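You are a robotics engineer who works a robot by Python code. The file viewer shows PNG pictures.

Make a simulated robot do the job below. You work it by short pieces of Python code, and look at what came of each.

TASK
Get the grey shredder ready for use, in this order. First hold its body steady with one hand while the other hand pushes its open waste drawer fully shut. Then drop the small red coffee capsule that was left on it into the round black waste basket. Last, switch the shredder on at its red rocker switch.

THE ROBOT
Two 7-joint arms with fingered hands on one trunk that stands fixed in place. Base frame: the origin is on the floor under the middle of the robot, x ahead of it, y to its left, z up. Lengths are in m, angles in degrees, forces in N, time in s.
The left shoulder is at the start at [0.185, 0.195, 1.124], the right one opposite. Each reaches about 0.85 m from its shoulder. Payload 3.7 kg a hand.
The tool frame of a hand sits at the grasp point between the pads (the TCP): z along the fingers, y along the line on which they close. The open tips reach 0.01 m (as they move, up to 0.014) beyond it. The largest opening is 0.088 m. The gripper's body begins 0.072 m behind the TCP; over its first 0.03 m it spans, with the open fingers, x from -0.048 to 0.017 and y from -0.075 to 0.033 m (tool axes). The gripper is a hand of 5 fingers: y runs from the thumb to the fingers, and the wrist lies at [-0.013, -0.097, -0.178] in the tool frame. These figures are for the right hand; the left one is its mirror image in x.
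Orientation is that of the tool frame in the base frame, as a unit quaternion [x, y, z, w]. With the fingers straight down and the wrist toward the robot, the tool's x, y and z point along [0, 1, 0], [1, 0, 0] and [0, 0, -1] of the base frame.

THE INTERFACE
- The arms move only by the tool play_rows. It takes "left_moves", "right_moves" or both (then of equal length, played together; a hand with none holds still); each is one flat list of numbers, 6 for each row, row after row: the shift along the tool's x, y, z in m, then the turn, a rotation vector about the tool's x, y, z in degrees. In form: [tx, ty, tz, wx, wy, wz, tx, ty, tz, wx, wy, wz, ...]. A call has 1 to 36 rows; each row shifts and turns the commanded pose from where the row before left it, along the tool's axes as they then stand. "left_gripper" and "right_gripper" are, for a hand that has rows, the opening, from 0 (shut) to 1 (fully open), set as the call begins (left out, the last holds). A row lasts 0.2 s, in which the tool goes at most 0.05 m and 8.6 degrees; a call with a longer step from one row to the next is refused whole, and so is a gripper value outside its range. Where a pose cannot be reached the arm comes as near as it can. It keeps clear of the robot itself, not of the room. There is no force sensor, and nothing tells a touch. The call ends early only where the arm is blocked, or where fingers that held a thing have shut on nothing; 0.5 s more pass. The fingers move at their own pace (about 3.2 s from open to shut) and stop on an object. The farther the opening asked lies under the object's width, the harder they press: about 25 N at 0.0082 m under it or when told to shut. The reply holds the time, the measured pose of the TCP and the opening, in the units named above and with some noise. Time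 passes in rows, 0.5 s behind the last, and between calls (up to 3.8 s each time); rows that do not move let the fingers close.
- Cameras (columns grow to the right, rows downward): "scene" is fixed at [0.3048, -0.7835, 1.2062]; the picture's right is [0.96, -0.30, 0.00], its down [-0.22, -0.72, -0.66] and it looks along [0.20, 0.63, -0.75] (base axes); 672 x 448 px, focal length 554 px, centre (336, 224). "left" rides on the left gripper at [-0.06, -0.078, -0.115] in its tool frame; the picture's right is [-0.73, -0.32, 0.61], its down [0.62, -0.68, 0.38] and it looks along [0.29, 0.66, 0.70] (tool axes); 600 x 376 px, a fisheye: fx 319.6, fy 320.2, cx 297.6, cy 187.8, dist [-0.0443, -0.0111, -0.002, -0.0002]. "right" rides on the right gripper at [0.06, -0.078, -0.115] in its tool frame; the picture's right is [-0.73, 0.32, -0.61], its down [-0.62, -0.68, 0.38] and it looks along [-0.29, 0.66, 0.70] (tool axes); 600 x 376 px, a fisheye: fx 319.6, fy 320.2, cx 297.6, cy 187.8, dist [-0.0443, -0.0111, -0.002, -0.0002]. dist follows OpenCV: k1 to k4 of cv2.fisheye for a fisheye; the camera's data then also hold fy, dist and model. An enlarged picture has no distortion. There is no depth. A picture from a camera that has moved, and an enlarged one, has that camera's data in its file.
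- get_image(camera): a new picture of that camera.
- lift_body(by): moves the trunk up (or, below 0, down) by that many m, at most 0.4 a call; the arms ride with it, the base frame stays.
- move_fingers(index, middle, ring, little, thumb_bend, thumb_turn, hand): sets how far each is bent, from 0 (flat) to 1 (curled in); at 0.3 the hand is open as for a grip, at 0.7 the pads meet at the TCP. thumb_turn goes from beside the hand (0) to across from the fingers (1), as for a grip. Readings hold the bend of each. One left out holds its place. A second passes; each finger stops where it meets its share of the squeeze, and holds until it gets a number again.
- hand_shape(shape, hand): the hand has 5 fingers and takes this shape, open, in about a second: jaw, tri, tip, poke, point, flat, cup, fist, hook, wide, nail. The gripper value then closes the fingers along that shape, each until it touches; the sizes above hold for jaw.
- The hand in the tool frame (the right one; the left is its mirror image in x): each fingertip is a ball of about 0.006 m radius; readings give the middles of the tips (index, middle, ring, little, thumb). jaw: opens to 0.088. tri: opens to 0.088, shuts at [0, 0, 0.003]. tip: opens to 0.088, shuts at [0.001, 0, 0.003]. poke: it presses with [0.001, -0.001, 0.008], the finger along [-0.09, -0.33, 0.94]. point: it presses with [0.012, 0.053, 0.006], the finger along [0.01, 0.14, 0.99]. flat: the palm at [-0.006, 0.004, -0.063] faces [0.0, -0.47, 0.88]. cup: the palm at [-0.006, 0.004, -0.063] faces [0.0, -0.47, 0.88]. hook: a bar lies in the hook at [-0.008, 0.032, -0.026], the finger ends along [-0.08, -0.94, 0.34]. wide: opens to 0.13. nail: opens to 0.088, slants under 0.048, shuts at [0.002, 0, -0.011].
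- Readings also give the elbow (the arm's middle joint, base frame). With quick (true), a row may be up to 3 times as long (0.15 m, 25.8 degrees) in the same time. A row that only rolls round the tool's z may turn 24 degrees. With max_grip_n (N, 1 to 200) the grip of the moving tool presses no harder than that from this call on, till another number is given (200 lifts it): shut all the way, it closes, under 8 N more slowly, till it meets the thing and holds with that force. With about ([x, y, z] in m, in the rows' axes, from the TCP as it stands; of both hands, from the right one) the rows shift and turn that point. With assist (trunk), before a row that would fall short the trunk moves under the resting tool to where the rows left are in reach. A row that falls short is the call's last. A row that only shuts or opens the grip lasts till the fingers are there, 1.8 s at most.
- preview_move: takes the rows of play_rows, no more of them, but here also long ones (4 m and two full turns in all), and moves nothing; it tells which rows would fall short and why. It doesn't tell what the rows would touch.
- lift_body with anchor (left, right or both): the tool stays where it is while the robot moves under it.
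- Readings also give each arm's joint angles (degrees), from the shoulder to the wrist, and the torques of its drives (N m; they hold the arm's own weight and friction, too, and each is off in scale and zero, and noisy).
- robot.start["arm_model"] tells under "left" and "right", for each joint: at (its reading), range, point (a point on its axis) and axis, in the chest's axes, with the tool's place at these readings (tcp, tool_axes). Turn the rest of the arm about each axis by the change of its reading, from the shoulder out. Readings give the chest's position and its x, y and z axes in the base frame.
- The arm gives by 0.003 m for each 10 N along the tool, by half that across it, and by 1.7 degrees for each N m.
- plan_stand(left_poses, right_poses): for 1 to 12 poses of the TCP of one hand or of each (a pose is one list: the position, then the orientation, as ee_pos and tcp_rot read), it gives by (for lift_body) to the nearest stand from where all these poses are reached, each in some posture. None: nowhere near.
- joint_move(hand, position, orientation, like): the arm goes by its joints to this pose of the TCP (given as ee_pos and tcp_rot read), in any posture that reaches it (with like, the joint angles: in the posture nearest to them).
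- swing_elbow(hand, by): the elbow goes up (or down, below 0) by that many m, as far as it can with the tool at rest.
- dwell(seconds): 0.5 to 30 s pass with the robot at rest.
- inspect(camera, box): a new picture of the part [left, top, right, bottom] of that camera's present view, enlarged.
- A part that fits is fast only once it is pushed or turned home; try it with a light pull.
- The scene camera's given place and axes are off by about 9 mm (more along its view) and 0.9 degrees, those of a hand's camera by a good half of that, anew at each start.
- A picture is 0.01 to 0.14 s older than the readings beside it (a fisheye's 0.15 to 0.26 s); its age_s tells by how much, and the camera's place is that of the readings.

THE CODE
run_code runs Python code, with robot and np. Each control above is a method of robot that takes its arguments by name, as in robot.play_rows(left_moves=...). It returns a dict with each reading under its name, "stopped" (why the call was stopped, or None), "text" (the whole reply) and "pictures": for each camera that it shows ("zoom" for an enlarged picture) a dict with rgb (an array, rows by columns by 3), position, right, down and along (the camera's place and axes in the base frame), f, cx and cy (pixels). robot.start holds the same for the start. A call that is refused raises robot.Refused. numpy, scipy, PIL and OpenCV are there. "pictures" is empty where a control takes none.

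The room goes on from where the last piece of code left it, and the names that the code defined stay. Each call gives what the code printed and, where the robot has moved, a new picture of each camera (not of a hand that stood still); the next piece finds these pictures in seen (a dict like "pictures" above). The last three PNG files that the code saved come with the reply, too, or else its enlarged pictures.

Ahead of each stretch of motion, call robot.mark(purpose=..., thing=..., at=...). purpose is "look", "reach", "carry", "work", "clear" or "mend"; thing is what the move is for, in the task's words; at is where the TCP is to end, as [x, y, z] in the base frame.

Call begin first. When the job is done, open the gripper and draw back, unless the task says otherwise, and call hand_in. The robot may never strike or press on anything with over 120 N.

Request:
begin()

```text
The code runs in /workdir/runs/start0.
time: 0.0
left_ee_pos: [0.3603, -0.06, 0.7744]
left_tcp_rot: [0.706, 0.708, 0.001, 0.0]
left_width: 0.0877
left_shape: jaw
left_bend: [0.3, 0.3, 0.3, 0.3, 0.3, 0.97]
left_fingertips: [[-0.0056, 0.049, 0.0026], [0.0092, 0.0503, 0.0029], [0.0228, 0.0496, -0.0001], [0.0363, 0.0479, -0.0163], [0.0003, -0.0503, 0.0006]]
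left_joint angles: [5.1, -3.0, -59.8, 133.7, -49.1, -93.5, 36.1]
left_joint torques: [-1.2, -5.35, -1.75, 5.81, -0.34, 0.45, -0.05]
left_elbow: [0.0734, 0.1519, 0.8122]
right_ee_pos: [0.3487, -0.3787, 0.7755]
right_tcp_rot: [0.706, 0.708, 0.0, 0.0]
right_width: 0.0876
right_shape: jaw
right_bend: [0.3, 0.3, 0.3, 0.3, 0.3, 0.97]
right_fingertips: [[0.0048, 0.0495, 0.0015], [-0.0088, 0.0498, 0.0037], [-0.023, 0.0502, 0.0004], [-0.0361, 0.048, -0.0156], [0.001, -0.0496, 0.0011]]
right_joint angles: [-52.4, 44.0, 42.6, 141.5, 38.2, -37.6, 23.0]
right_joint torques: [-3.6, 1.76, 4.56, 3.94, -0.05, 0.53, -0.01]
right_elbow: [-0.0328, -0.4424, 1.0616]
trunk travel left (down, up): [-0.148, 0.268]
chest position: [0.1677, 0.0001, 1.1336]
chest axes: [[0.8901, 0.0003, -0.4557], [-0.0004, 1.0, 0.0], [0.4557, 0.0002, 0.8901]]
at 0 s; pictures: scene, right, left
```

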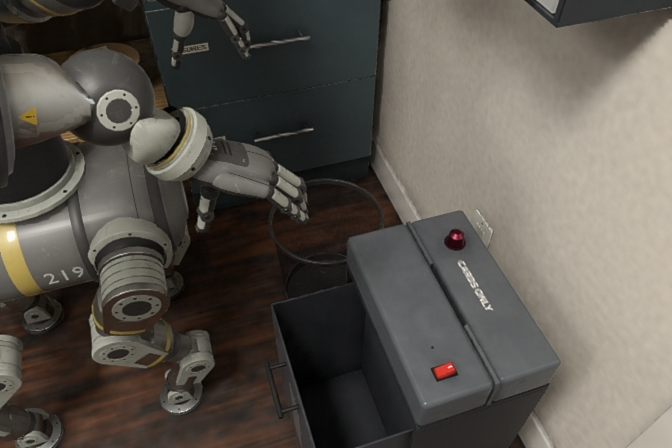

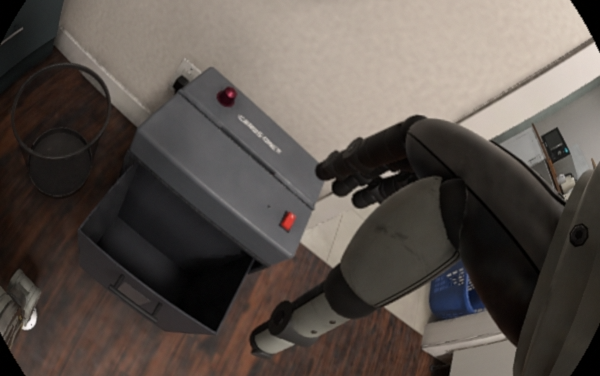

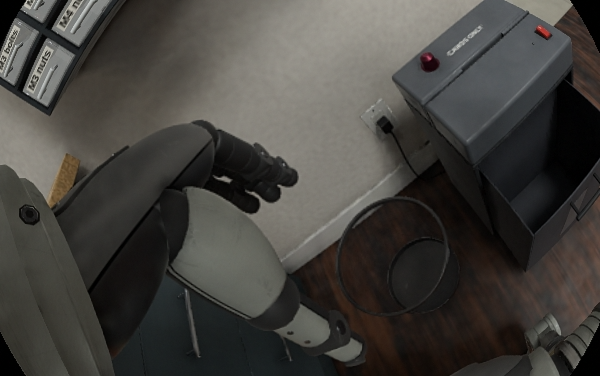

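```python
import json
from PIL import Image
S=robot.start
print(S.keys())
for k,v in S['pictures'].items():
    print(k,{a:(b if a!='rgb' else b.shape) for a,b in v.items()})
print(json.dumps(S['arm_model']))
for k,v in S['pictures'].items():
    Image.fromarray(v['rgb']).resize((v['rgb'].shape[1]*2,v['rgb'].shape[0]*2),Image.LANCZOS).save(f'{k}0.png')
```

```text
dict_keys(['stopped', 'text', 'time', 'left_ee_pos', 'left_tcp_rot', 'left_width', 'left_shape', 'left_bend', 'left_fingertips', 'left_joint angles', 'left_joint torques', 'left_elbow', 'right_ee_pos', 'right_tcp_rot', 'right_width', 'right_shape', 'right_bend', 'right_fingertips', 'right_joint angles', 'right_joint torques', 'right_elbow', 'trunk travel left (down, up)', 'chest position', 'chest axes', 'pictures', 'arm_model'])
scene {'position': array([ 0.3048, -0.7835,  1.2062]), 'right': array([ 0.9552, -0.2961,  0.    ]), 'down': array([-0.2224, -0.7174, -0.6602]), 'along': array([ 0.1954,  0.6306, -0.7511]), 'f': 553.6, 'cx': 336.0, 'cy': 224.0, 'age_s': 0.046, 'rgb': (448, 672, 3)}
right {'position': array([ 0.2709, -0.3186,  0.8876]), 'right': array([ 0.3237, -0.7243,  0.6087]), 'down': array([-0.6805, -0.6252, -0.3822]), 'along': array([ 0.6574, -0.2905, -0.6953]), 'f': 319.6, 'cx': 297.6, 'cy': 187.8, 'fy': 320.2, 'dist': array([-0.0443, -0.0111, -0.002 , -0.0002]), 'model': 'fisheye', 'age_s': 0.24, 'rgb': (376, 600, 3)}
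left {'position': array([ 0.2818, -0.1204,  0.8893]), 'right': array([-0.3217, -0.7256, -0.6083]), 'down': array([-0.682 ,  0.6231, -0.3827]), 'along': array([ 0.6568,  0.2917, -0.6953]), 'f': 319.6, 'cx': 297.6, 'cy': 187.8, 'fy': 320.2, 'dist': array([-0.0443, -0.0111, -0.002 , -0.0002]), 'model': 'fisheye', 'age_s': 0.233, 'rgb': (376, 600, 3)}
{"left": {"at": [5.13, -2.97, -59.78, 133.66, -49.08, -93.47, 36.14], "range": [[-66.0, 170.0], [-23.0, 147.0], [-147.0, 147.0], [2.0, 144.0], [-164.0, 164.0], [-115.0, 115.0], [-172.0, 172.0]], "point": [[0.02, 0.125, 0.0], [0.02, 0.195, 0.0], [0.0289, 0.1898, -0.0993], [0.0647, 0.1519, -0.3283], [0.1062, 0.075, -0.2742], [0.1685, -0.048, -0.1172], [0.2179, -0.0479, -0.1412]], "axis": [[0.0, -1.0, 0.0], [0.996, 0.0, 0.0895], [-0.0894, 0.0518, 0.9946], [-0.863, -0.5026, -0.0514], [-0.2981, 0.5886, -0.7515], [-0.2571, -0.8077, -0.5306], [-0.8996, -0.0007, 0.4368]], "slides": [false, false, false, false, false, false, false], "tcp": [0.3357, -0.0604, -0.2314], "tool_axes": [[-0.0007, 1.0, 0.0001], [0.8902, 0.0005, 0.4555], [0.4555, 0.0004, -0.8902]]}, "right": {"at": [-52.42, 43.96, 42.57, 141.49, 38.22, -37.64, 23.05], "range": [[-66.0, 170.0], [-23.0, 147.0], [-147.0, 147.0], [2.0, 144.0], [-164.0, 164.0], [-115.0, 115.0], [-172.0, 172.0]], "point": [[0.02, -0.125, 0.0], [0.02, -0.195, 0.0], [-0.037, -0.2643, -0.0438], [-0.1452, -0.4406, -0.155], [-0.0425, -0.4414, -0.1546], [0.1576, -0.3913, -0.1216], [0.2071, -0.3913, -0.1456]], "axis": [[0.0, -1.0, 0.0], [-0.6098, 0.0, 0.7925], [-0.5705, -0.6941, -0.439], [-0.0074, -0.5302, 0.8479], [0.9578, 0.2399, 0.1583], [0.172, -0.9197, 0.3531], [0.8991, 0.0001, -0.4377]], "slides": [false, false, false, false, false, false, false], "tcp": [0.3248, -0.3787, -0.2359], "tool_axes": [[-0.0007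, 1.0, -0.0012], [0.8907, 0.0011, 0.4547], [0.4547, -0.0007, -0.8907]]}}
at 0 s; pictures: scene0.png, right0.png, left0.png
```

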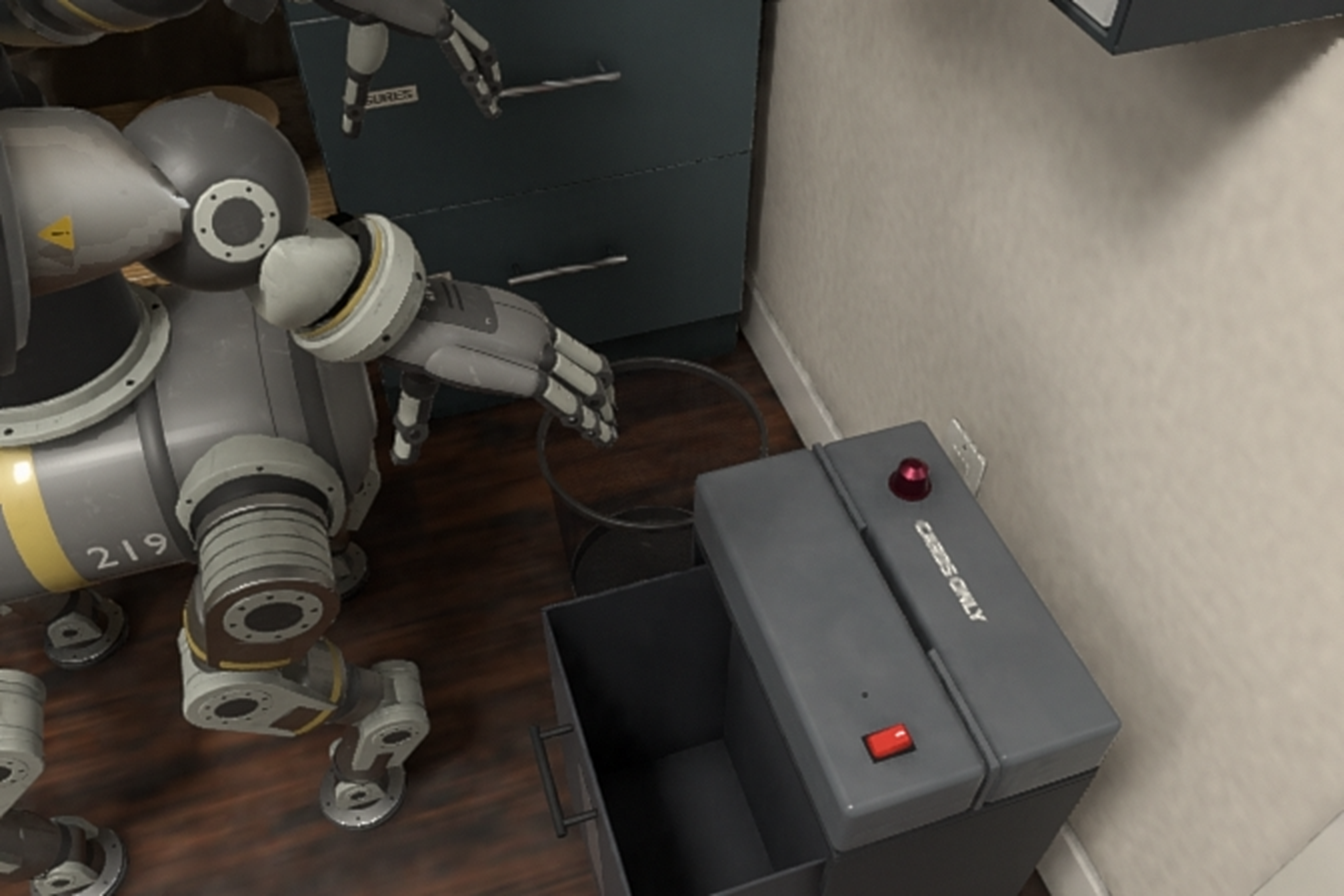

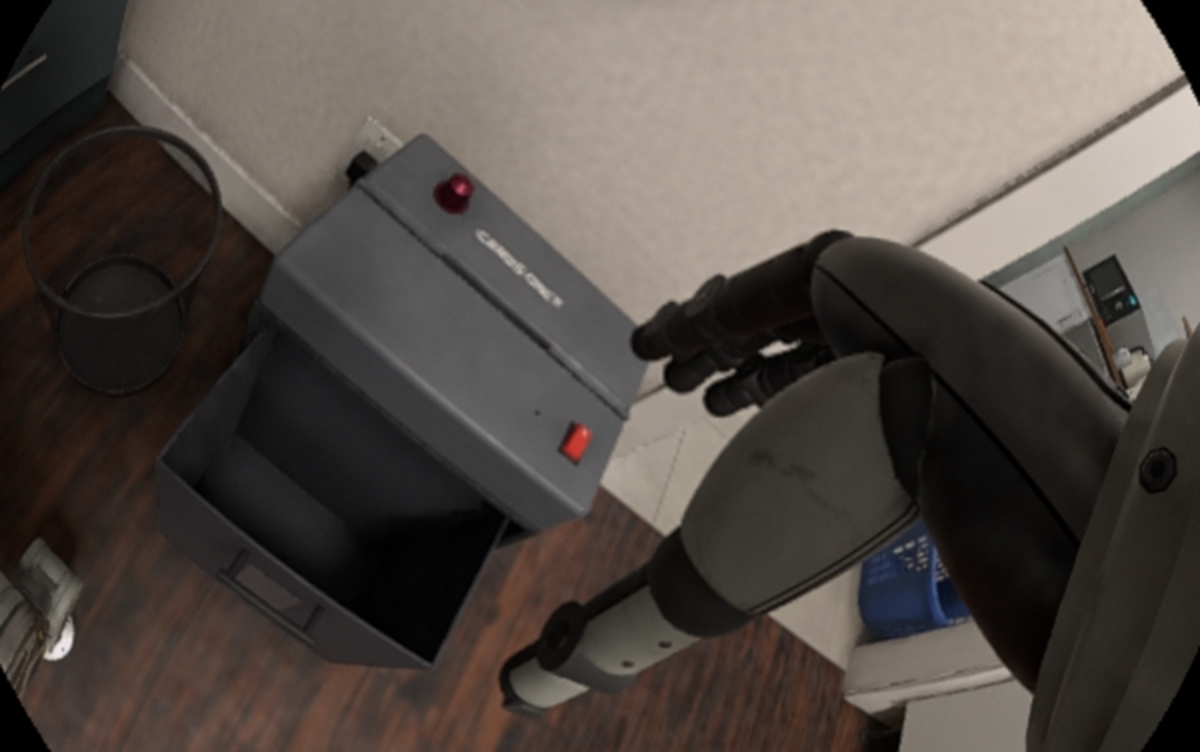

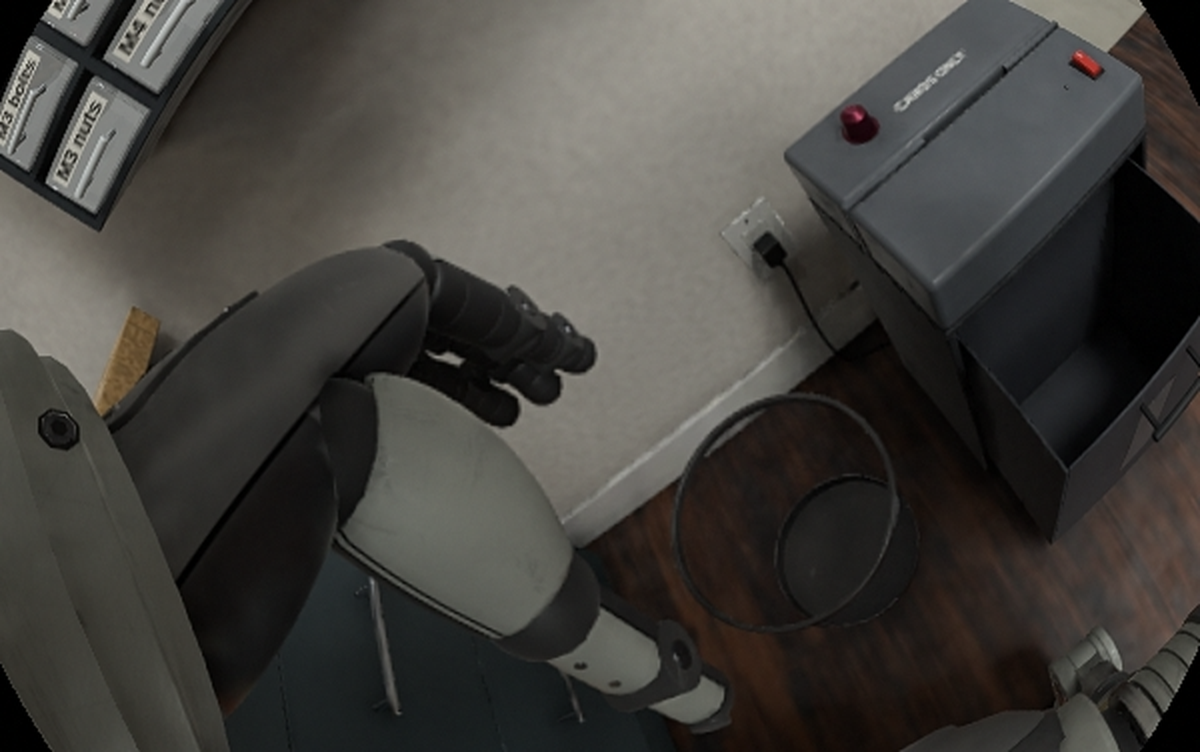

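```python
import cv2
from scipy.spatial.transform import Rotation as R
Z={}
def zoom(cam,box,name=None):
    r=robot.inspect(camera=cam,box=list(box))
    p=r['pictures']['zoom']
    if name:
        Z[name]=p
        Image.fromarray(p['rgb']).save(name+'.png')
    print(name,p['rgb'].shape,{k:v for k,v in p.items() if k!='rgb'})
    return p
def ray(p,u,v):
    if p.get('model')=='fisheye':
        K=np.array([[p['f'],0,p['cx']],[0,p['fy'],p['cy']],[0,0,1]])
        xy=cv2.fisheye.undistortPoints(np.array([[[u,v]]],float),K,np.array(p['dist'],float))[0,0]
    else:
        xy=[(u-p['cx'])/p['f'],(v-p['cy'])/p.get('fy',p['f'])]
    d=xy[0]*np.array(p['right'])+xy[1]*np.array(p['down'])+np.array(p['along'])
    return np.array(p['position']),d/np.linalg.norm(d)
def proj(p,X):
    d=np.array(X,float)-np.array(p['position'])
    c=np.array([d@p['right'],d@p['down'],d@p['along']])
    if p.get('model')=='fisheye':
        r=np.hypot(c[0],c[1]);th=np.arctan2(r,c[2]);k=p['dist']
        td=th*(1+k[0]*th**2+k[1]*th**4+k[2]*th**6+k[3]*th**8)
        return np.array([p['cx']+p['f']*td*c[0]/r,p['cy']+p['fy']*td*c[1]/r])
    return np.array([p['cx']+p['f']*c[0]/c[2],p['cy']+p.get('fy',p['f'])*c[1]/c[2]])
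def tri(*obs):
    A=np.zeros((3,3));b=np.zeros(3);rs=[]
    for p,u,v in obs:
        o,d=ray(p,u,v);M=np.eye(3)-np.outer(d,d);A+=M;b+=M@o;rs.append((o,M))
    X=np.linalg.solve(A,b)
    return X,[round(float(np.linalg.norm(M@(X-o))),4) for o,M in rs]
def onz(p,u,v,z):
    o,d=ray(p,u,v);return o+d*(z-o[2])/d[2]
np.set_printoptions(precision=4,suppress=True)
zoom('scene',[405,335,485,395],'s_sw')
zoom('scene',[400,200,500,275],'s_cap')
zoom('scene',[240,190,580,448],'s_all')
```

```text
s_sw (448, 672, 3) {'position': array([ 0.3048, -0.7835,  1.2062]), 'right': array([ 0.9552, -0.2961,  0.    ]), 'down': array([-0.2224, -0.7174, -0.6602]), 'along': array([ 0.1954,  0.6306, -0.7511]), 'f': 4133.4, 'cx': -477.9, 'cy': -828.8, 'age_s': 0.046}
s_cap (448, 672, 3) {'position': array([ 0.3048, -0.7835,  1.2062]), 'right': array([ 0.9552, -0.2961,  0.    ]), 'down': array([-0.2224, -0.7174, -0.6602]), 'along': array([ 0.1954,  0.6306, -0.7511]), 'f': 3306.7, 'cx': -345.0, 'cy': 143.4, 'age_s': 0.046}
s_all (448, 672, 3) {'position': array([ 0.3048, -0.7835,  1.2062]), 'right': array([ 0.9552, -0.2961,  0.    ]), 'down': array([-0.2224, -0.7174, -0.6602]), 'along': array([ 0.1954,  0.6306, -0.7511]), 'f': 961.3, 'cx': 207.5, 'cy': 59.0, 'age_s': 0.046}
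at 0 s; pictures: s_sw.png, s_cap.png, s_all.png
```

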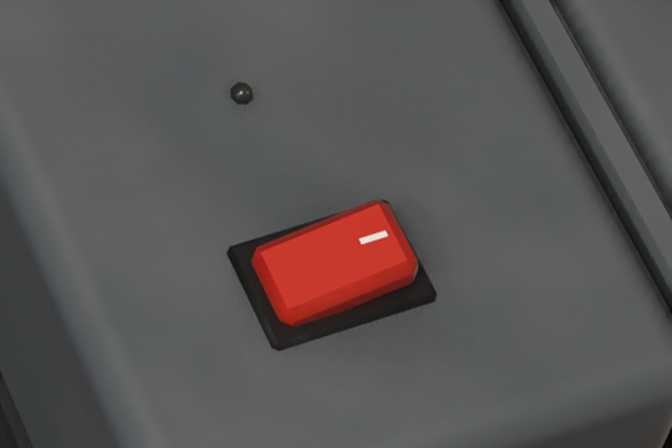

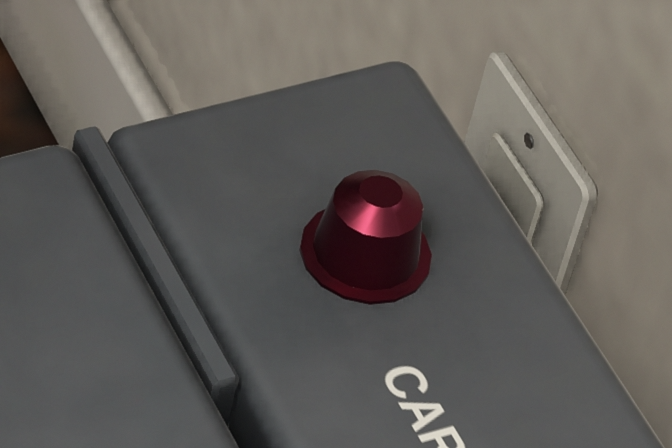

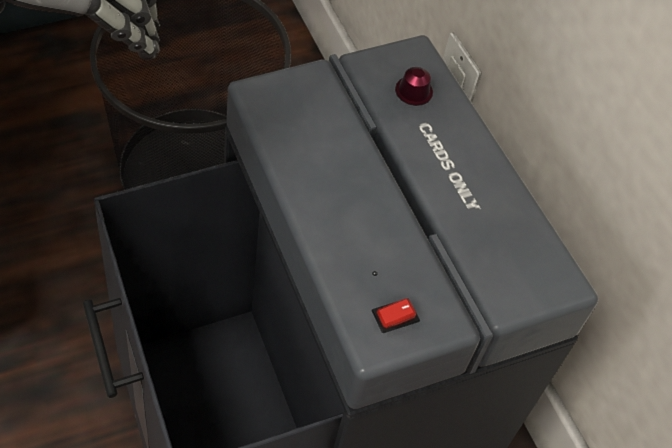

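```python
zoom('right',[180,55,340,250],'r_top')
zoom('right',[60,150,280,345],'r_dr')
zoom('left',[380,0,600,180],'l_top')
```

```text
r_top (600, 600, 3) {'position': array([ 0.2709, -0.3186,  0.8876]), 'right': array([ 0.3237, -0.7243,  0.6087]), 'down': array([-0.6805, -0.6252, -0.3822]), 'along': array([ 0.6574, -0.2905, -0.6953]), 'f': 881.8, 'cx': 421.4, 'cy': 416.2, 'age_s': 0.24}
r_dr (600, 600, 3) {'position': array([ 0.2709, -0.3186,  0.8876]), 'right': array([ 0.3237, -0.7243,  0.6087]), 'down': array([-0.6805, -0.6252, -0.3822]), 'along': array([ 0.6574, -0.2905, -0.6953]), 'f': 556.1, 'cx': 630.6, 'cy': 134.4, 'age_s': 0.24}
l_top (600, 600, 3) {'position': array([ 0.2818, -0.1204,  0.8893]), 'right': array([-0.3217, -0.7256, -0.6083]), 'down': array([-0.682 ,  0.6231, -0.3827]), 'along': array([ 0.6568,  0.2917, -0.6953]), 'f': 283.1, 'cx': -7.2, 'cy': 606.9, 'age_s': 0.233}
at 0 s; pictures: r_top.png, r_dr.png, l_top.png
```

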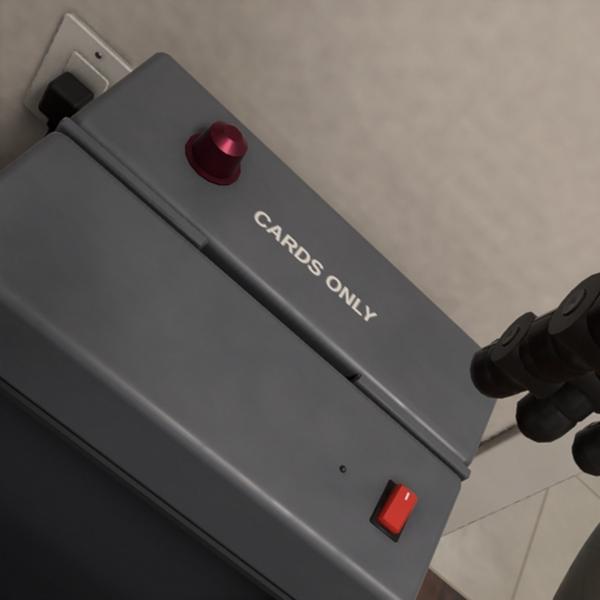

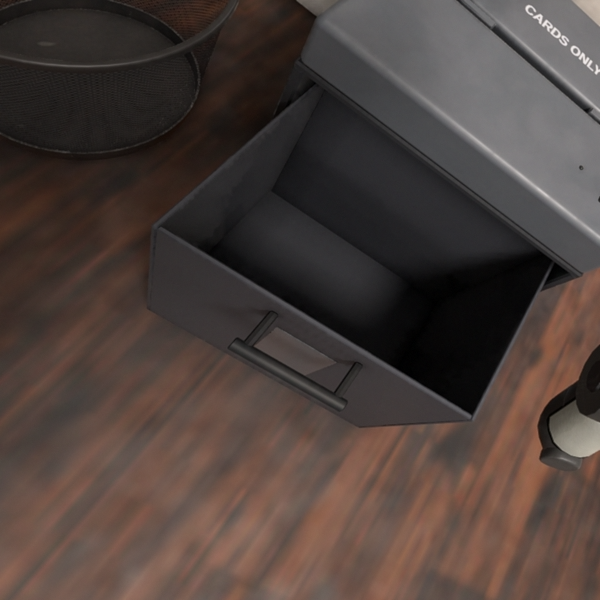

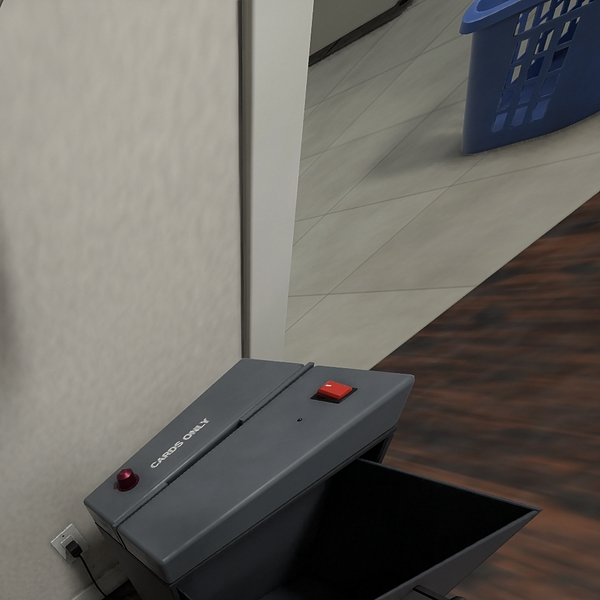

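```python
zoom('left',[400,35,480,100],'l_cap')
zoom('left',[330,185,470,325],'l_bask')
zoom('scene',[255,165,400,310],'s_bask')
P=S['pictures']
pts={
'led':[(Z['s_sw'],241,93),(Z['r_top'],343,468.5),(Z['l_top'],299.7,420)],
'swI':[(Z['s_sw'],373,238),(Z['r_top'],407,496),(Z['l_top'],328,384)],
'captop':[(Z['s_cap'],381,190),(Z['r_top'],235,137),(Z['l_top'],126,473)],
'drawerFL':[(Z['s_all'],96,198),(Z['r_dr'],155,227),(P['left'],534,235)],
'drawerFR':[(Z['l_top'],541,510),(Z['r_dr'],473,419)],
'hL':[(Z['s_all'],87,302),(Z['r_dr'],232,344)],
'hR':[(Z['s_all'],112,394),(Z['r_dr'],345,406)],
}
for k,v in pts.items():
    print(k,*tri(*v))
    if len(v)==3:
        for i in range(3): print('   ',tri(*[v[j] for j in range(3) if j!=i]))
```

```text
l_cap (600, 600, 3) {'position': array([ 0.2818, -0.1204,  0.8893]), 'right': array([-0.3217, -0.7256, -0.6083]), 'down': array([-0.682 ,  0.6231, -0.3827]), 'along': array([ 0.6568,  0.2917, -0.6953]), 'f': 1515.8, 'cx': -521.6, 'cy': 991.6, 'age_s': 0.233}
l_bask (600, 600, 3) {'position': array([ 0.2818, -0.1204,  0.8893]), 'right': array([-0.3217, -0.7256, -0.6083]), 'down': array([-0.682 ,  0.6231, -0.3827]), 'along': array([ 0.6568,  0.2917, -0.6953]), 'f': 1059.1, 'cx': -108.1, 'cy': 23.9, 'age_s': 0.233}
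s_bask (448, 672, 3) {'position': array([ 0.3048, -0.7835,  1.2062]), 'right': array([ 0.9552, -0.2961,  0.    ]), 'down': array([-0.2224, -0.7174, -0.6602]), 'along': array([ 0.1954,  0.6306, -0.7511]), 'f': 1710.4, 'cx': 362.3, 'cy': 182.3, 'age_s': 0.046}
led [ 0.5575 -0.4494  0.4956] [0.0059, 0.0096, 0.0048]
    (array([ 0.563 , -0.4509,  0.4928]), [0.007, 0.007])
    (array([ 0.555 , -0.4487,  0.4899]), [0.0014, 0.0014])
    (array([ 0.5555, -0.4513,  0.5035]), [0.0071, 0.0071])
swI [ 0.5649 -0.4888  0.5061] [0.0057, 0.0083, 0.0037]
    (array([ 0.5696, -0.49  ,  0.5044]), [0.0057, 0.0057])
    (array([ 0.5627, -0.4886,  0.5012]), [0.0019, 0.0019])
    (array([ 0.5631, -0.49  ,  0.512 ]), [0.0065, 0.0065])
captop [ 0.6692 -0.2841  0.525 ] [0.0038, 0.0117, 0.0086]
    (array([ 0.6825, -0.2858,  0.5152]), [0.0097, 0.0097])
    (array([ 0.6683, -0.2806,  0.5168]), [0.0009, 0.0009])
    (array([ 0.6616, -0.2917,  0.5402]), [0.0053, 0.0053])
drawerFL [ 0.3652 -0.2308  0.3779] [0.0094, 0.012, 0.0029]
    (array([ 0.3686, -0.2295,  0.3846]), [0.0072, 0.0072])
    (array([ 0.3597, -0.2309,  0.3736]), [0.0033, 0.0033])
    (array([ 0.3658, -0.2334,  0.3835]), [0.0106, 0.0106])
drawerFR [ 0.3672 -0.5102  0.3804] [0.0073, 0.0073]
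hL [ 0.3329 -0.3236  0.3434] [0.0101, 0.0101]
hR [ 0.3339 -0.4217  0.3452] [0.0091, 0.0091]
at 0 s; pictures: l_cap.png, l_bask.png, s_bask.png
```

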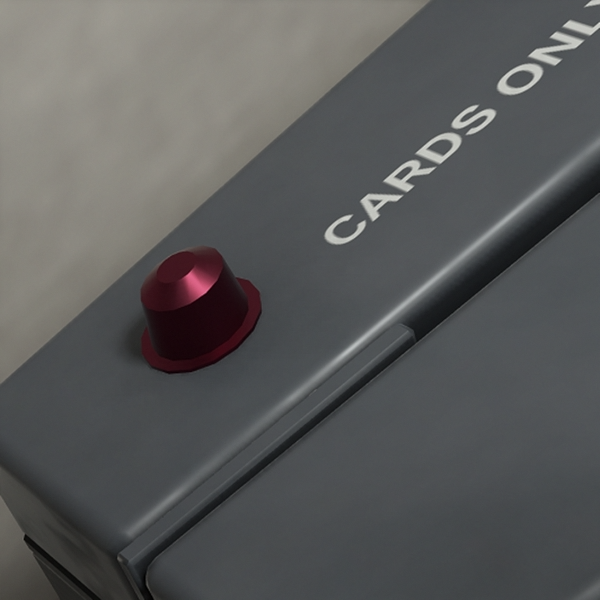

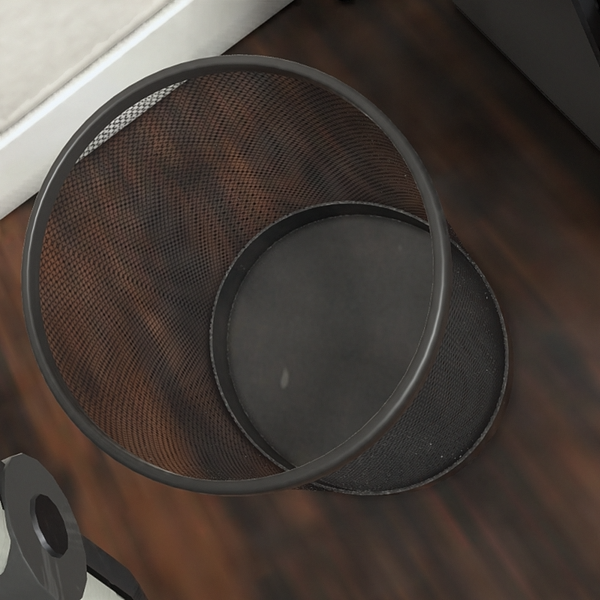

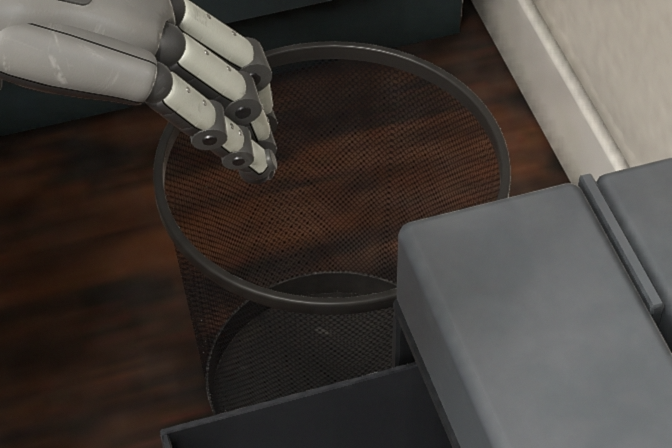

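```python
def pose(r,h): return np.array(r[h+'_ee_pos']),R.from_quat(r[h+'_tcp_rot'])
def tips(r,h):
    p,q=pose(r,h);return p+q.apply(np.array(r[h+'_fingertips']))
def overlay(p,pts,name,rad=None,scale=1):
    im=p['rgb'].copy()
    if scale!=1: im=cv2.resize(im,None,fx=scale,fy=scale,interpolation=cv2.INTER_CUBIC)
    for X in pts:
        uv=proj(p,X)*scale
        if np.abs(uv).max()>5000: continue
        c=(int(round(uv[0])),int(round(uv[1])))
        cv2.circle(im,c,2,(0,255,0),-1)
        if rad:
            z=(np.array(X)-p['position'])@p['along']
            cv2.circle(im,c,int(abs(rad*p['f']/z*scale)),(0,255,0),1)
    Image.fromarray(im).save(name+'.png')
p=zoom('scene',[185,150,325,245],'s_rh');overlay(p,tips(S,'right'),'s_rh',.006)
p=zoom('scene',[155,0,275,80],'s_lh');overlay(p,tips(S,'left'),'s_lh',.006)
p=zoom('right',[230,130,440,370],'r_h');overlay(p,tips(S,'right'),'r_h',.006)
```

```text
s_rh (448, 672, 3) {'position': array([ 0.3048, -0.7835,  1.2062]), 'right': array([ 0.9552, -0.2961,  0.    ]), 'down': array([-0.2224, -0.7174, -0.6602]), 'along': array([ 0.1954,  0.6306, -0.7511]), 'f': 2610.6, 'cx': 718.0, 'cy': 349.0, 'age_s': 0.046}
s_lh (448, 672, 3) {'position': array([ 0.3048, -0.7835,  1.2062]), 'right': array([ 0.9552, -0.2961,  0.    ]), 'down': array([-0.2224, -0.7174, -0.6602]), 'along': array([ 0.1954,  0.6306, -0.7511]), 'f': 3100.0, 'cx': 1013.6, 'cy': 1254.4, 'age_s': 0.046}
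r_h (600, 600, 3) {'position': array([ 0.2709, -0.3186,  0.8876]), 'right': array([ 0.3237, -0.7243,  0.6087]), 'down': array([-0.6805, -0.6252, -0.3822]), 'along': array([ 0.6574, -0.2905, -0.6953]), 'f': 650.4, 'cx': 196.1, 'cy': 128.8, 'age_s': 0.24}
at 0 s; pictures: s_rh.png, s_lh.png, r_h.png
```

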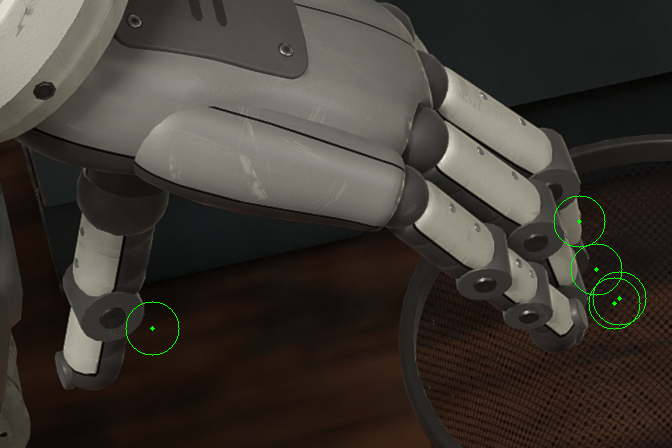

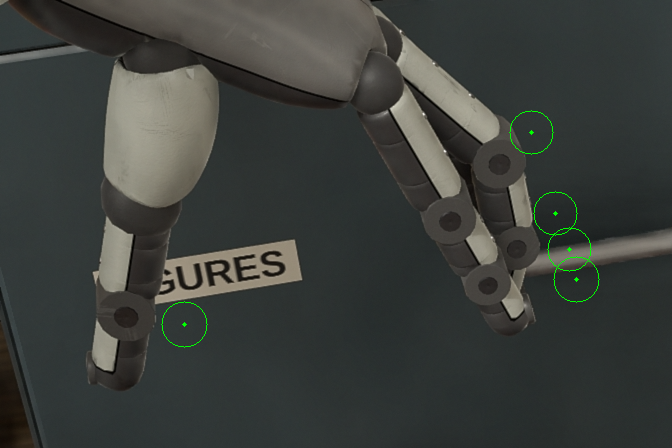

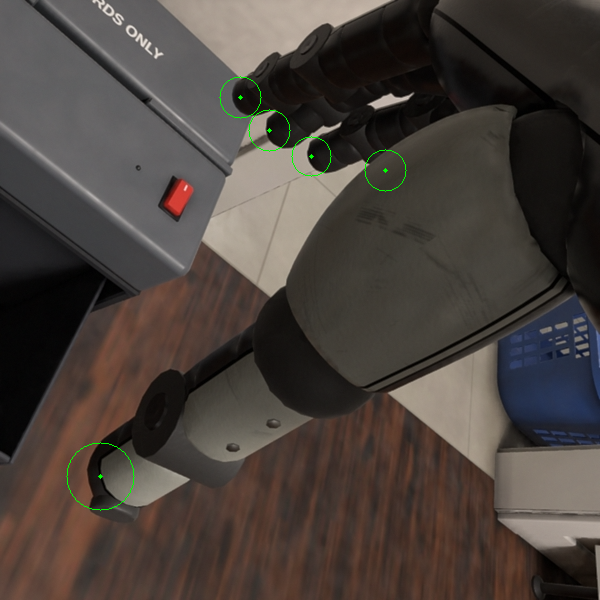

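```python
p=zoom('left',[190,130,400,370],'l_h');overlay(p,tips(S,'left'),'l_h',.006)
zoom('left',[490,130,600,280],'l_dr')
zoom('right',[0,50,140,205],'r_bask')
```

```text
l_h (600, 600, 3) {'position': array([ 0.2818, -0.1204,  0.8893]), 'right': array([-0.3217, -0.7256, -0.6083]), 'down': array([-0.682 ,  0.6231, -0.3827]), 'along': array([ 0.6568,  0.2917, -0.6953]), 'f': 680.0, 'cx': 307.2, 'cy': 129.8, 'age_s': 0.233}
l_dr (600, 600, 3) {'position': array([ 0.2818, -0.1204,  0.8893]), 'right': array([-0.3217, -0.7256, -0.6083]), 'down': array([-0.682 ,  0.6231, -0.3827]), 'along': array([ 0.6568,  0.2917, -0.6953]), 'f': 598.8, 'cx': -422.1, 'cy': 236.9, 'age_s': 0.233}
r_bask (600, 600, 3) {'position': array([ 0.2709, -0.3186,  0.8876]), 'right': array([ 0.3237, -0.7243,  0.6087]), 'down': array([-0.6805, -0.6252, -0.3822]), 'along': array([ 0.6574, -0.2905, -0.6953]), 'f': 468.2, 'cx': 855.2, 'cy': 477.1, 'age_s': 0.24}
at 0 s; pictures: l_h.png, l_dr.png, r_bask.png
```

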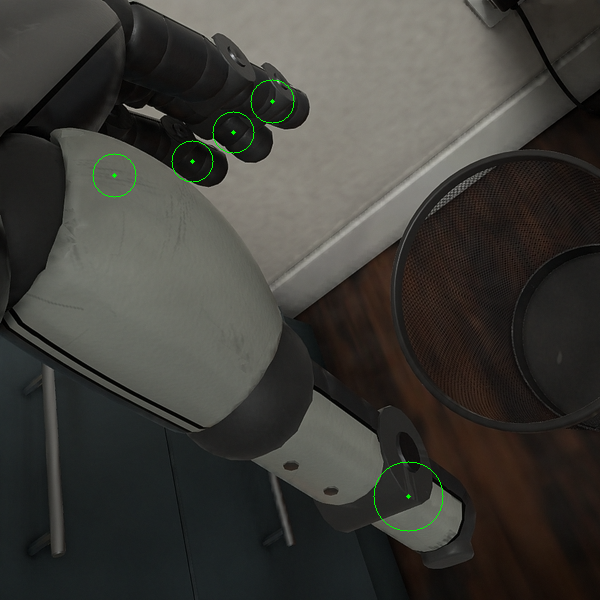

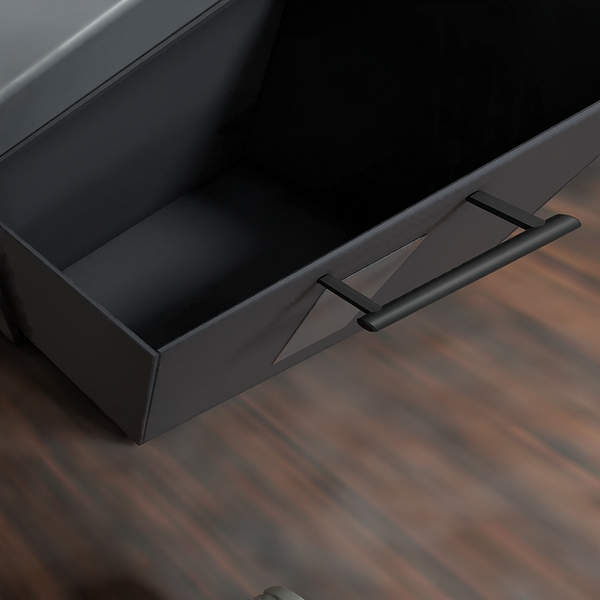

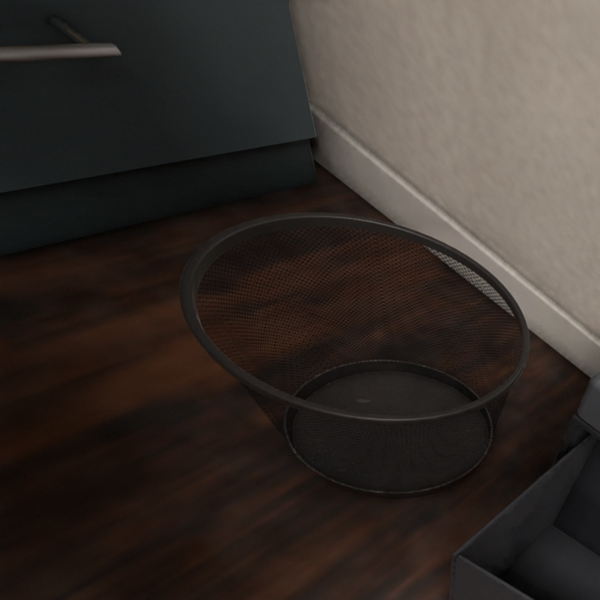

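```python
from scipy.optimize import least_squares
Z['scene0']=P['scene'];Z['left0']=P['left'];Z['right0']=P['right']
def camof(n): return {'s':'scene','l':'left','r':'right'}[n[0]]
def corr(p,d):
    Rm=np.array([p['right'],p['down'],p['along']]).T
    U,_,Vt=np.linalg.svd(Rm);Rm=U@Vt
    q=dict(p);q['position']=np.array(p['position'])+Rm@d[:3]
    Rn=Rm@R.from_rotvec(d[3:]).as_matrix()
    q['right'],q['down'],q['along']=Rn.T
    return q
OBS={
'led':[('s_sw',241,93),('r_top',343,468.5),('l_top',299.7,420)],
'swI':[('s_sw',373,238),('r_top',407,496),('l_top',328,384)],
'captop':[('s_cap',381,190),('r_top',235,137),('l_cap',176,267)],
'drFL':[('s_all',96,198),('r_dr',155,227),('l_dr',158,352)],
'drFR':[('l_top',541,510),('r_dr',473,419)],
'hL':[('s_all',87,302),('r_dr',232,344),('l_dr',367,324)],
'hR':[('s_all',112,394),('r_dr',345,406),('l_dr',571,221)],
'drBL':[('r_dr',148,307),('l_dr',140,444)],
'spot':[('s_bask',321,330),('l_bask',284.5,378),('r_bask',363,401)],
'slotL':[('s_cap',226,380),('r_top',205,243),('l_cap',408,328)],
'screw':[('s_cap',529,140),('r_top',98,55)],
'cabh':[('scene0',313,129.5),('r_bask',119,50),('l_h',289,545)],
}
tr=tips(S,'right');tl=tips(S,'left')
KN=[('s_rh',92,363,tr[4]),('s_lh',118,367,tl[4]),('s_lh',508,314,tl[0]),('s_rh',558,329,tr[3]),
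('r_h',251,96,tr[0]),('r_h',284,129,tr[1]),('r_h',325,154,tr[2]),('r_h',118,472,tr[4]),
('l_h',290,108,tl[0]),('l_h',252,143,tl[1]),('l_h',208,168,tl[2]),('l_h',443,515,tl[4])]
cams=['scene','left','right']
def BA(extra=None):
    names=list(OBS)
    X0=[tri(*[(Z[n],u,v) for n,u,v in OBS[k]])[0] for k in names]
    def res(x,pr=False):
        D={c:x[6*i:6*i+6] for i,c in enumerate(cams)}
        C={}
        def cc(n):
            if n not in C: C[n]=corr(Z[n],D[camof(n)])
            return C[n]
        Xs=dict(zip(names,x[18:].reshape(-1,3)));r=[]
        for c in cams:
            s=1 if c=='scene' else .55
            r+=list(D[c][:3]/(np.array([.007,.007,.012])*s))+list(D[c][3:]/(np.radians(.7)*s))
        for k in names:
            for n,u,v in OBS[k]:
                p=cc(n);z=np.linalg.norm(Xs[k]-p['position']) if p.get('model') else (Xs[k]-p['position'])@p['along']
                e=(proj(p,Xs[k])-[u,v])/p['f']*z
                r+=list(e/(0.0015*z+0.0003))
                if pr: print(k,n,e*1000)
        for n,u,v,X in KN:
            p=cc(n);z=(X-p['position'])@p['along']
            e=(proj(p,X)-[u,v])/p['f']*z;r+=list(e/0.0012)
            if pr: print('kn',n,e*1000)
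        r+=[(Xs['drFL'][2]-Xs['drFR'][2])/.002,(Xs['hL'][2]-Xs['hR'][2])/.002,(Xs['spot'][2]-.005)/.004]
        if extra: r+=extra(Xs)
        return np.array(r)
    s=least_squares(res,np.r_[np.zeros(18),np.ravel(X0)],loss='soft_l1')
    cov=np.linalg.inv(s.jac.T@s.jac);sd=np.sqrt(np.diag(cov))
    D={c:s.x[6*i:6*i+6] for i,c in enumerate(cams)}
    Xs=dict(zip(names,s.x[18:].reshape(-1,3)))
    for c in cams: print(c,D[c][:3],np.degrees(D[c][3:]))
    for i,k in enumerate(names): print(k,Xs[k],sd[18+3*i:21+3*i])
    print('cost',s.cost)
    return D,Xs,lambda:res(s.x,True)
D,XS,pr=BA();_=pr()
```

```text
scene [ 0.0107 -0.0041 -0.0041] [0.164  0.2852 0.7861]
left [-0.0045 -0.0014  0.0022] [ 0.3642 -0.2188 -0.2398]
right [-0.0035  0.0001 -0.0017] [-0.1216 -0.2327 -0.7275]
led [ 0.567  -0.4499  0.4907] [0.0025 0.0018 0.0026]
swI [ 0.5745 -0.49    0.502 ] [0.0025 0.002  0.0027]
captop [ 0.6874 -0.2809  0.5158] [0.0031 0.0017 0.0031]
drFL [ 0.3706 -0.2285  0.377 ] [0.0023 0.0016 0.0034]
drFR [ 0.3698 -0.5118  0.3767] [0.0025 0.0031 0.0038]
hL [ 0.337  -0.3211  0.343 ] [0.0024 0.0017 0.0034]
hR [ 0.3367 -0.4198  0.3433] [0.0024 0.0021 0.0034]
drBL [ 0.3671 -0.2275  0.022 ] [0.004  0.0029 0.0104]
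spot [0.5533 0.0762 0.0056] [0.0047 0.0038 0.004 ]
slotL [ 0.63   -0.3096  0.4895] [0.0027 0.0016 0.0029]
screw [ 0.8374 -0.1512  0.3458] [0.006  0.0036 0.0063]
cabh [0.5447 0.2105 0.3957] [0.008  0.0147 0.0151]
cost 152.779726795523
led s_sw [-0.3074  0.117 ]
led r_top [-0.0637  0.2864]
led l_top [-0.1993 -0.1658]
swI s_sw [ 0.1232 -0.4272]
swI r_top [ 1.1648 -0.2775]
swI l_top [0.2617 0.5911]
captop s_cap [0.6189 1.2073]
captop r_top [-0.4346 -1.8376]
captop l_cap [ 0.6583 -0.0513]
drFL s_all [-0.5159  0.2185]
drFL r_dr [ 0.502  -0.4294]
drFL l_dr [0.1025 0.6686]
drFR l_top [-0.1765 -0.6759]
drFR r_dr [-0.9064  0.6993]
hL s_all [ 0.6168 -0.419 ]
hL r_dr [ 0.31   -0.7062]
hL l_dr [0.341  0.5942]
hR s_all [-0.012   0.5677]
hR r_dr [-0.9127  0.6009]
hR l_dr [-0.2161 -0.767 ]
drBL r_dr [-0.1918  0.2769]
drBL l_dr [-0.1235 -0.3115]
spot s_bask [2.5144 0.2565]
spot l_bask [0.9049 1.1858]
spot r_bask [ 0.1183 -0.7241]
slotL s_cap [-0.391   0.5857]
slotL r_top [-0.0772 -0.0254]
slotL l_cap [-0.171  -0.1736]
screw s_cap [-0.1129  0.3473]
screw r_top [ 0.034  -0.1501]
cabh scene0 [-31.8707  -2.8134]
cabh r_bask [-0.3229  1.6125]
cabh l_h [  -2.2337 -150.7978]
kn s_rh [ 0.5037 -0.1067]
kn s_lh [-0.0215 -0.3827]
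kn s_lh [0.2173 0.3553]
kn s_rh [-0.247  -0.4577]
kn r_h [1.1115 0.1469]
kn r_h [-0.2795  0.2045]
kn r_h [-0.0688  0.4427]
kn r_h [ 0.2884 -0.7696]
kn l_h [0.3144 0.4824]
kn l_h [-0.2271 -0.388 ]
kn l_h [0.4312 0.5308]
kn l_h [-0.7648  0.4577]
at 0 s; pictures: none, as the robot has not moved
```

```python
OBS['cabh']=[('scene0',313,129.5),('r_bask',119,50)]
D,XS,pr=BA()
def C(n): return corr(Z[n],D[camof(n)])
zt=XS['led'][2]-0.001
for nm,uv in dict(FL=(229,84),BL=(428,35),BR=(598,297),FR=(359,378),slotR=(436,238),slotRend=(489,336),slotLend=(333,56)).items():
    print(nm,onz(C('s_all'),*uv,zt))
for nm,uv in dict(a=(228,248),b=(275,349),c=(437,297),d=(387,200)).items(): print('bez',nm,onz(C('s_sw'),*uv,zt+.002))
for uv in [(301,246),(431,258),(372,303),(330,292)]: print('caprim',onz(C('s_cap'),*uv,zt+.001))
for uv in [(143,352),(261,300),(175,373),(230,352)]: print('caprim',onz(C('l_cap'),*uv,zt+.001))
for uv in [(185,150),(240,174),(220,185),(198,174)]: print('caprim',onz(C('r_top'),*uv,zt+.001))
rim=[('l_bask',u,v) for u,v in [(230,63),(32,270),(240,487),(441,260),(100,117),(370,108),(370,430),(90,430)]]+[('s_bask',u,v) for u,v in [(335,50),(160,180),(320,302),(503,170),(450,85),(220,277)]]+[('r_bask',u,v) for u,v in [(310,217),(188,295),(400,417),(526,340)]]
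def f(x):
    return [np.linalg.norm(onz(C(n),u,v,x[2])[:2]-x[:2])-x[3] for n,u,v in rim]
s=least_squares(f,[.55,.05,.3,.12]);print(s.x,s.fun)
print(tri((C('s_all'),351,409),(C('r_dr'),583,273)))
print(tri((C('s_all'),341,415),(C('r_dr'),553,262),(C('l_top'),357,459)))
print('wallcab',tri((C('scene0'),557,27),(C('left0'),50,115)))
```

```text
scene [ 0.0092 -0.0033 -0.0041] [0.2317 0.4061 0.8282]
left [-0.0042 -0.0015  0.002 ] [ 0.2668 -0.3039 -0.2722]
right [-0.003  -0.     -0.0015] [-0.1134 -0.3223 -0.5995]
led [ 0.5676 -0.4496  0.4898] [0.0024 0.0018 0.0025]
swI [ 0.5751 -0.4897  0.501 ] [0.0025 0.002  0.0026]
captop [ 0.6885 -0.2805  0.5148] [0.0031 0.0017 0.0031]
drFL [ 0.3706 -0.228   0.3774] [0.0023 0.0015 0.0033]
drFR [ 0.3701 -0.5107  0.377 ] [0.0025 0.0029 0.0036]
hL [ 0.3371 -0.3205  0.3431] [0.0024 0.0017 0.0033]
hR [ 0.337  -0.4191  0.3433] [0.0025 0.002  0.0033]
drBL [ 0.3667 -0.2262  0.0264] [0.0041 0.0029 0.01  ]
spot [0.5536 0.0778 0.0056] [0.0046 0.0037 0.004 ]
slotL [ 0.6308 -0.3091  0.4887] [0.0027 0.0016 0.0028]
screw [ 0.8395 -0.1502  0.3446] [0.0057 0.0034 0.0059]
cabh [0.6135 0.3393 0.2799] [0.0075 0.0156 0.0141]
cost 11.891104256930074
FL [ 0.5195 -0.2147  0.4888]
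BL [ 0.7346 -0.2167  0.4888]
BR [ 0.7332 -0.5263  0.4888]
FR [ 0.5185 -0.528   0.4888]
slotR [ 0.6325 -0.4345  0.4888]
slotRend [ 0.6313 -0.5287  0.4888]
slotLend [ 0.6308 -0.2127  0.4888]
bez a [ 0.5513 -0.4791  0.4908]
bez b [ 0.5511 -0.5005  0.4908]
bez c [ 0.5843 -0.5005  0.4908]
bez d [ 0.5842 -0.4795  0.4908]
caprim [ 0.6712 -0.2722  0.4898]
caprim [ 0.7041 -0.2878  0.4898]
caprim [ 0.681  -0.2973  0.4898]
caprim [ 0.6716 -0.29    0.4898]
caprim [ 0.6952 -0.2634  0.4898]
caprim [ 0.6777 -0.2951  0.4898]
caprim [ 0.678  -0.2634  0.4898]
caprim [ 0.6691 -0.2774  0.4898]
caprim [ 0.6763 -0.2651  0.4898]
caprim [ 0.6933 -0.2973  0.4898]
caprim [ 0.6741 -0.2932  0.4898]
caprim [ 0.6685 -0.2799  0.4898]
[0.5476 0.0149 0.2866 0.1246] [-0.0002 -0.0014  0.0007 -0.0001  0.0005  0.0013 -0.0005  0.0015 -0.0022
 -0.0003 -0.0009  0.0004 -0.0021  0.0019  0.0024  0.0005 -0.0034  0.0018]
(array([ 0.5199, -0.5267,  0.4227]), [0.0002, 0.0002])
(array([ 0.5297, -0.5107,  0.3755]), [0.0078, 0.0041, 0.0038])
wallcab (array([0.7734, 0.0093, 0.8443]), [0.1965, 0.1965])
at 0 s; pictures: none, as the robot has not moved
```

```python
R0=R.from_matrix(np.array([[0,1,0],[1,0,0],[0,0,-1]],float).T)
def ori(yaw=0,pitch=0,roll=0):
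    return R.from_euler('z',yaw,degrees=True)*R.from_euler('y',-pitch,degrees=True)*R.from_euler('x',roll,degrees=True)*R0
def P7(p,q): return [float(a) for a in list(p)+list(q.as_quat())]
def ps(l=None,r=None):
    kw={}
    if l: kw['left_poses']=[P7(*a) for a in l]
    if r: kw['right_poses']=[P7(*a) for a in r]
    try: return robot.plan_stand(**kw)['text']
    except robot.Refused as e: return 'REF '+str(e)
palmL=np.array([.006,.004,-.063])
for yaw in (-30,-45,-60,-75):
  for pitch in (28,15):
    q=ori(yaw,pitch);p=np.array([.56,-.25,.489])-q.apply(palmL)
    print('hold',yaw,pitch,p,ps(l=[(p,q)]))
for yaw in (0,-30,-45,-60):
  for pitch in (0,15):
    print('capL',yaw,pitch,ps(l=[([.6875,-.2805,.503],ori(yaw,pitch))]))
print('capR',ps(r=[([.6875,-.2805,.503],ori(0,0))]))
for pitch in (0,15,30):
    print('push',pitch,ps(r=[([.28,-.36,.31],ori(0,pitch)),([.46,-.36,.31],ori(0,pitch))]))
print('sw',ps(r=[([.577,-.49,.505],ori(0,0))]))
# wall cabinet lower front edge
o1,d1=ray(C('scene0'),557,27);o2,d2=ray(C('left0'),50,115)
t=np.linalg.solve(np.array([d1[[0,2]],-d2[[0,2]]]).T,(o2-o1)[[0,2]]);print(o1+t[0]*d1,o2+t[1]*d2)
print('foot',onz(C('scene0'),180,400,0.01))
```

```text
hold -30 28 [ 0.5796 -0.2682  0.4315] by: None
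hold -30 15 [ 0.5678 -0.2614  0.4271] by: None
hold -45 28 [ 0.5742 -0.2727  0.4315] by: None
hold -45 15 [ 0.5646 -0.263   0.4271] by: -0.1
hold -60 28 [ 0.5678 -0.2756  0.4315] by: None
hold -60 15 [ 0.561  -0.2638  0.4271] by: -0.1
hold -75 28 [ 0.5609 -0.2767  0.4315] by: None
hold -75 15 [ 0.5574 -0.2636  0.4271] by: None
capL 0 0 by: None
capL 0 15 by: None
capL -30 0 by: None
capL -30 15 by: None
capL -45 0 by: None
capL -45 15 by: None
capL -60 0 by: None
capL -60 15 by: None
capR by: -0.1
push 0 by: -0.1
push 15 by: -0.1
push 30 by: None
sw by: -0.1
[ 0.6927 -0.3539  0.9189] [0.6927 0.1762 0.9189]
foot [ 0.1386 -0.1681  0.01  ]
at 0 s; pictures: scene
```

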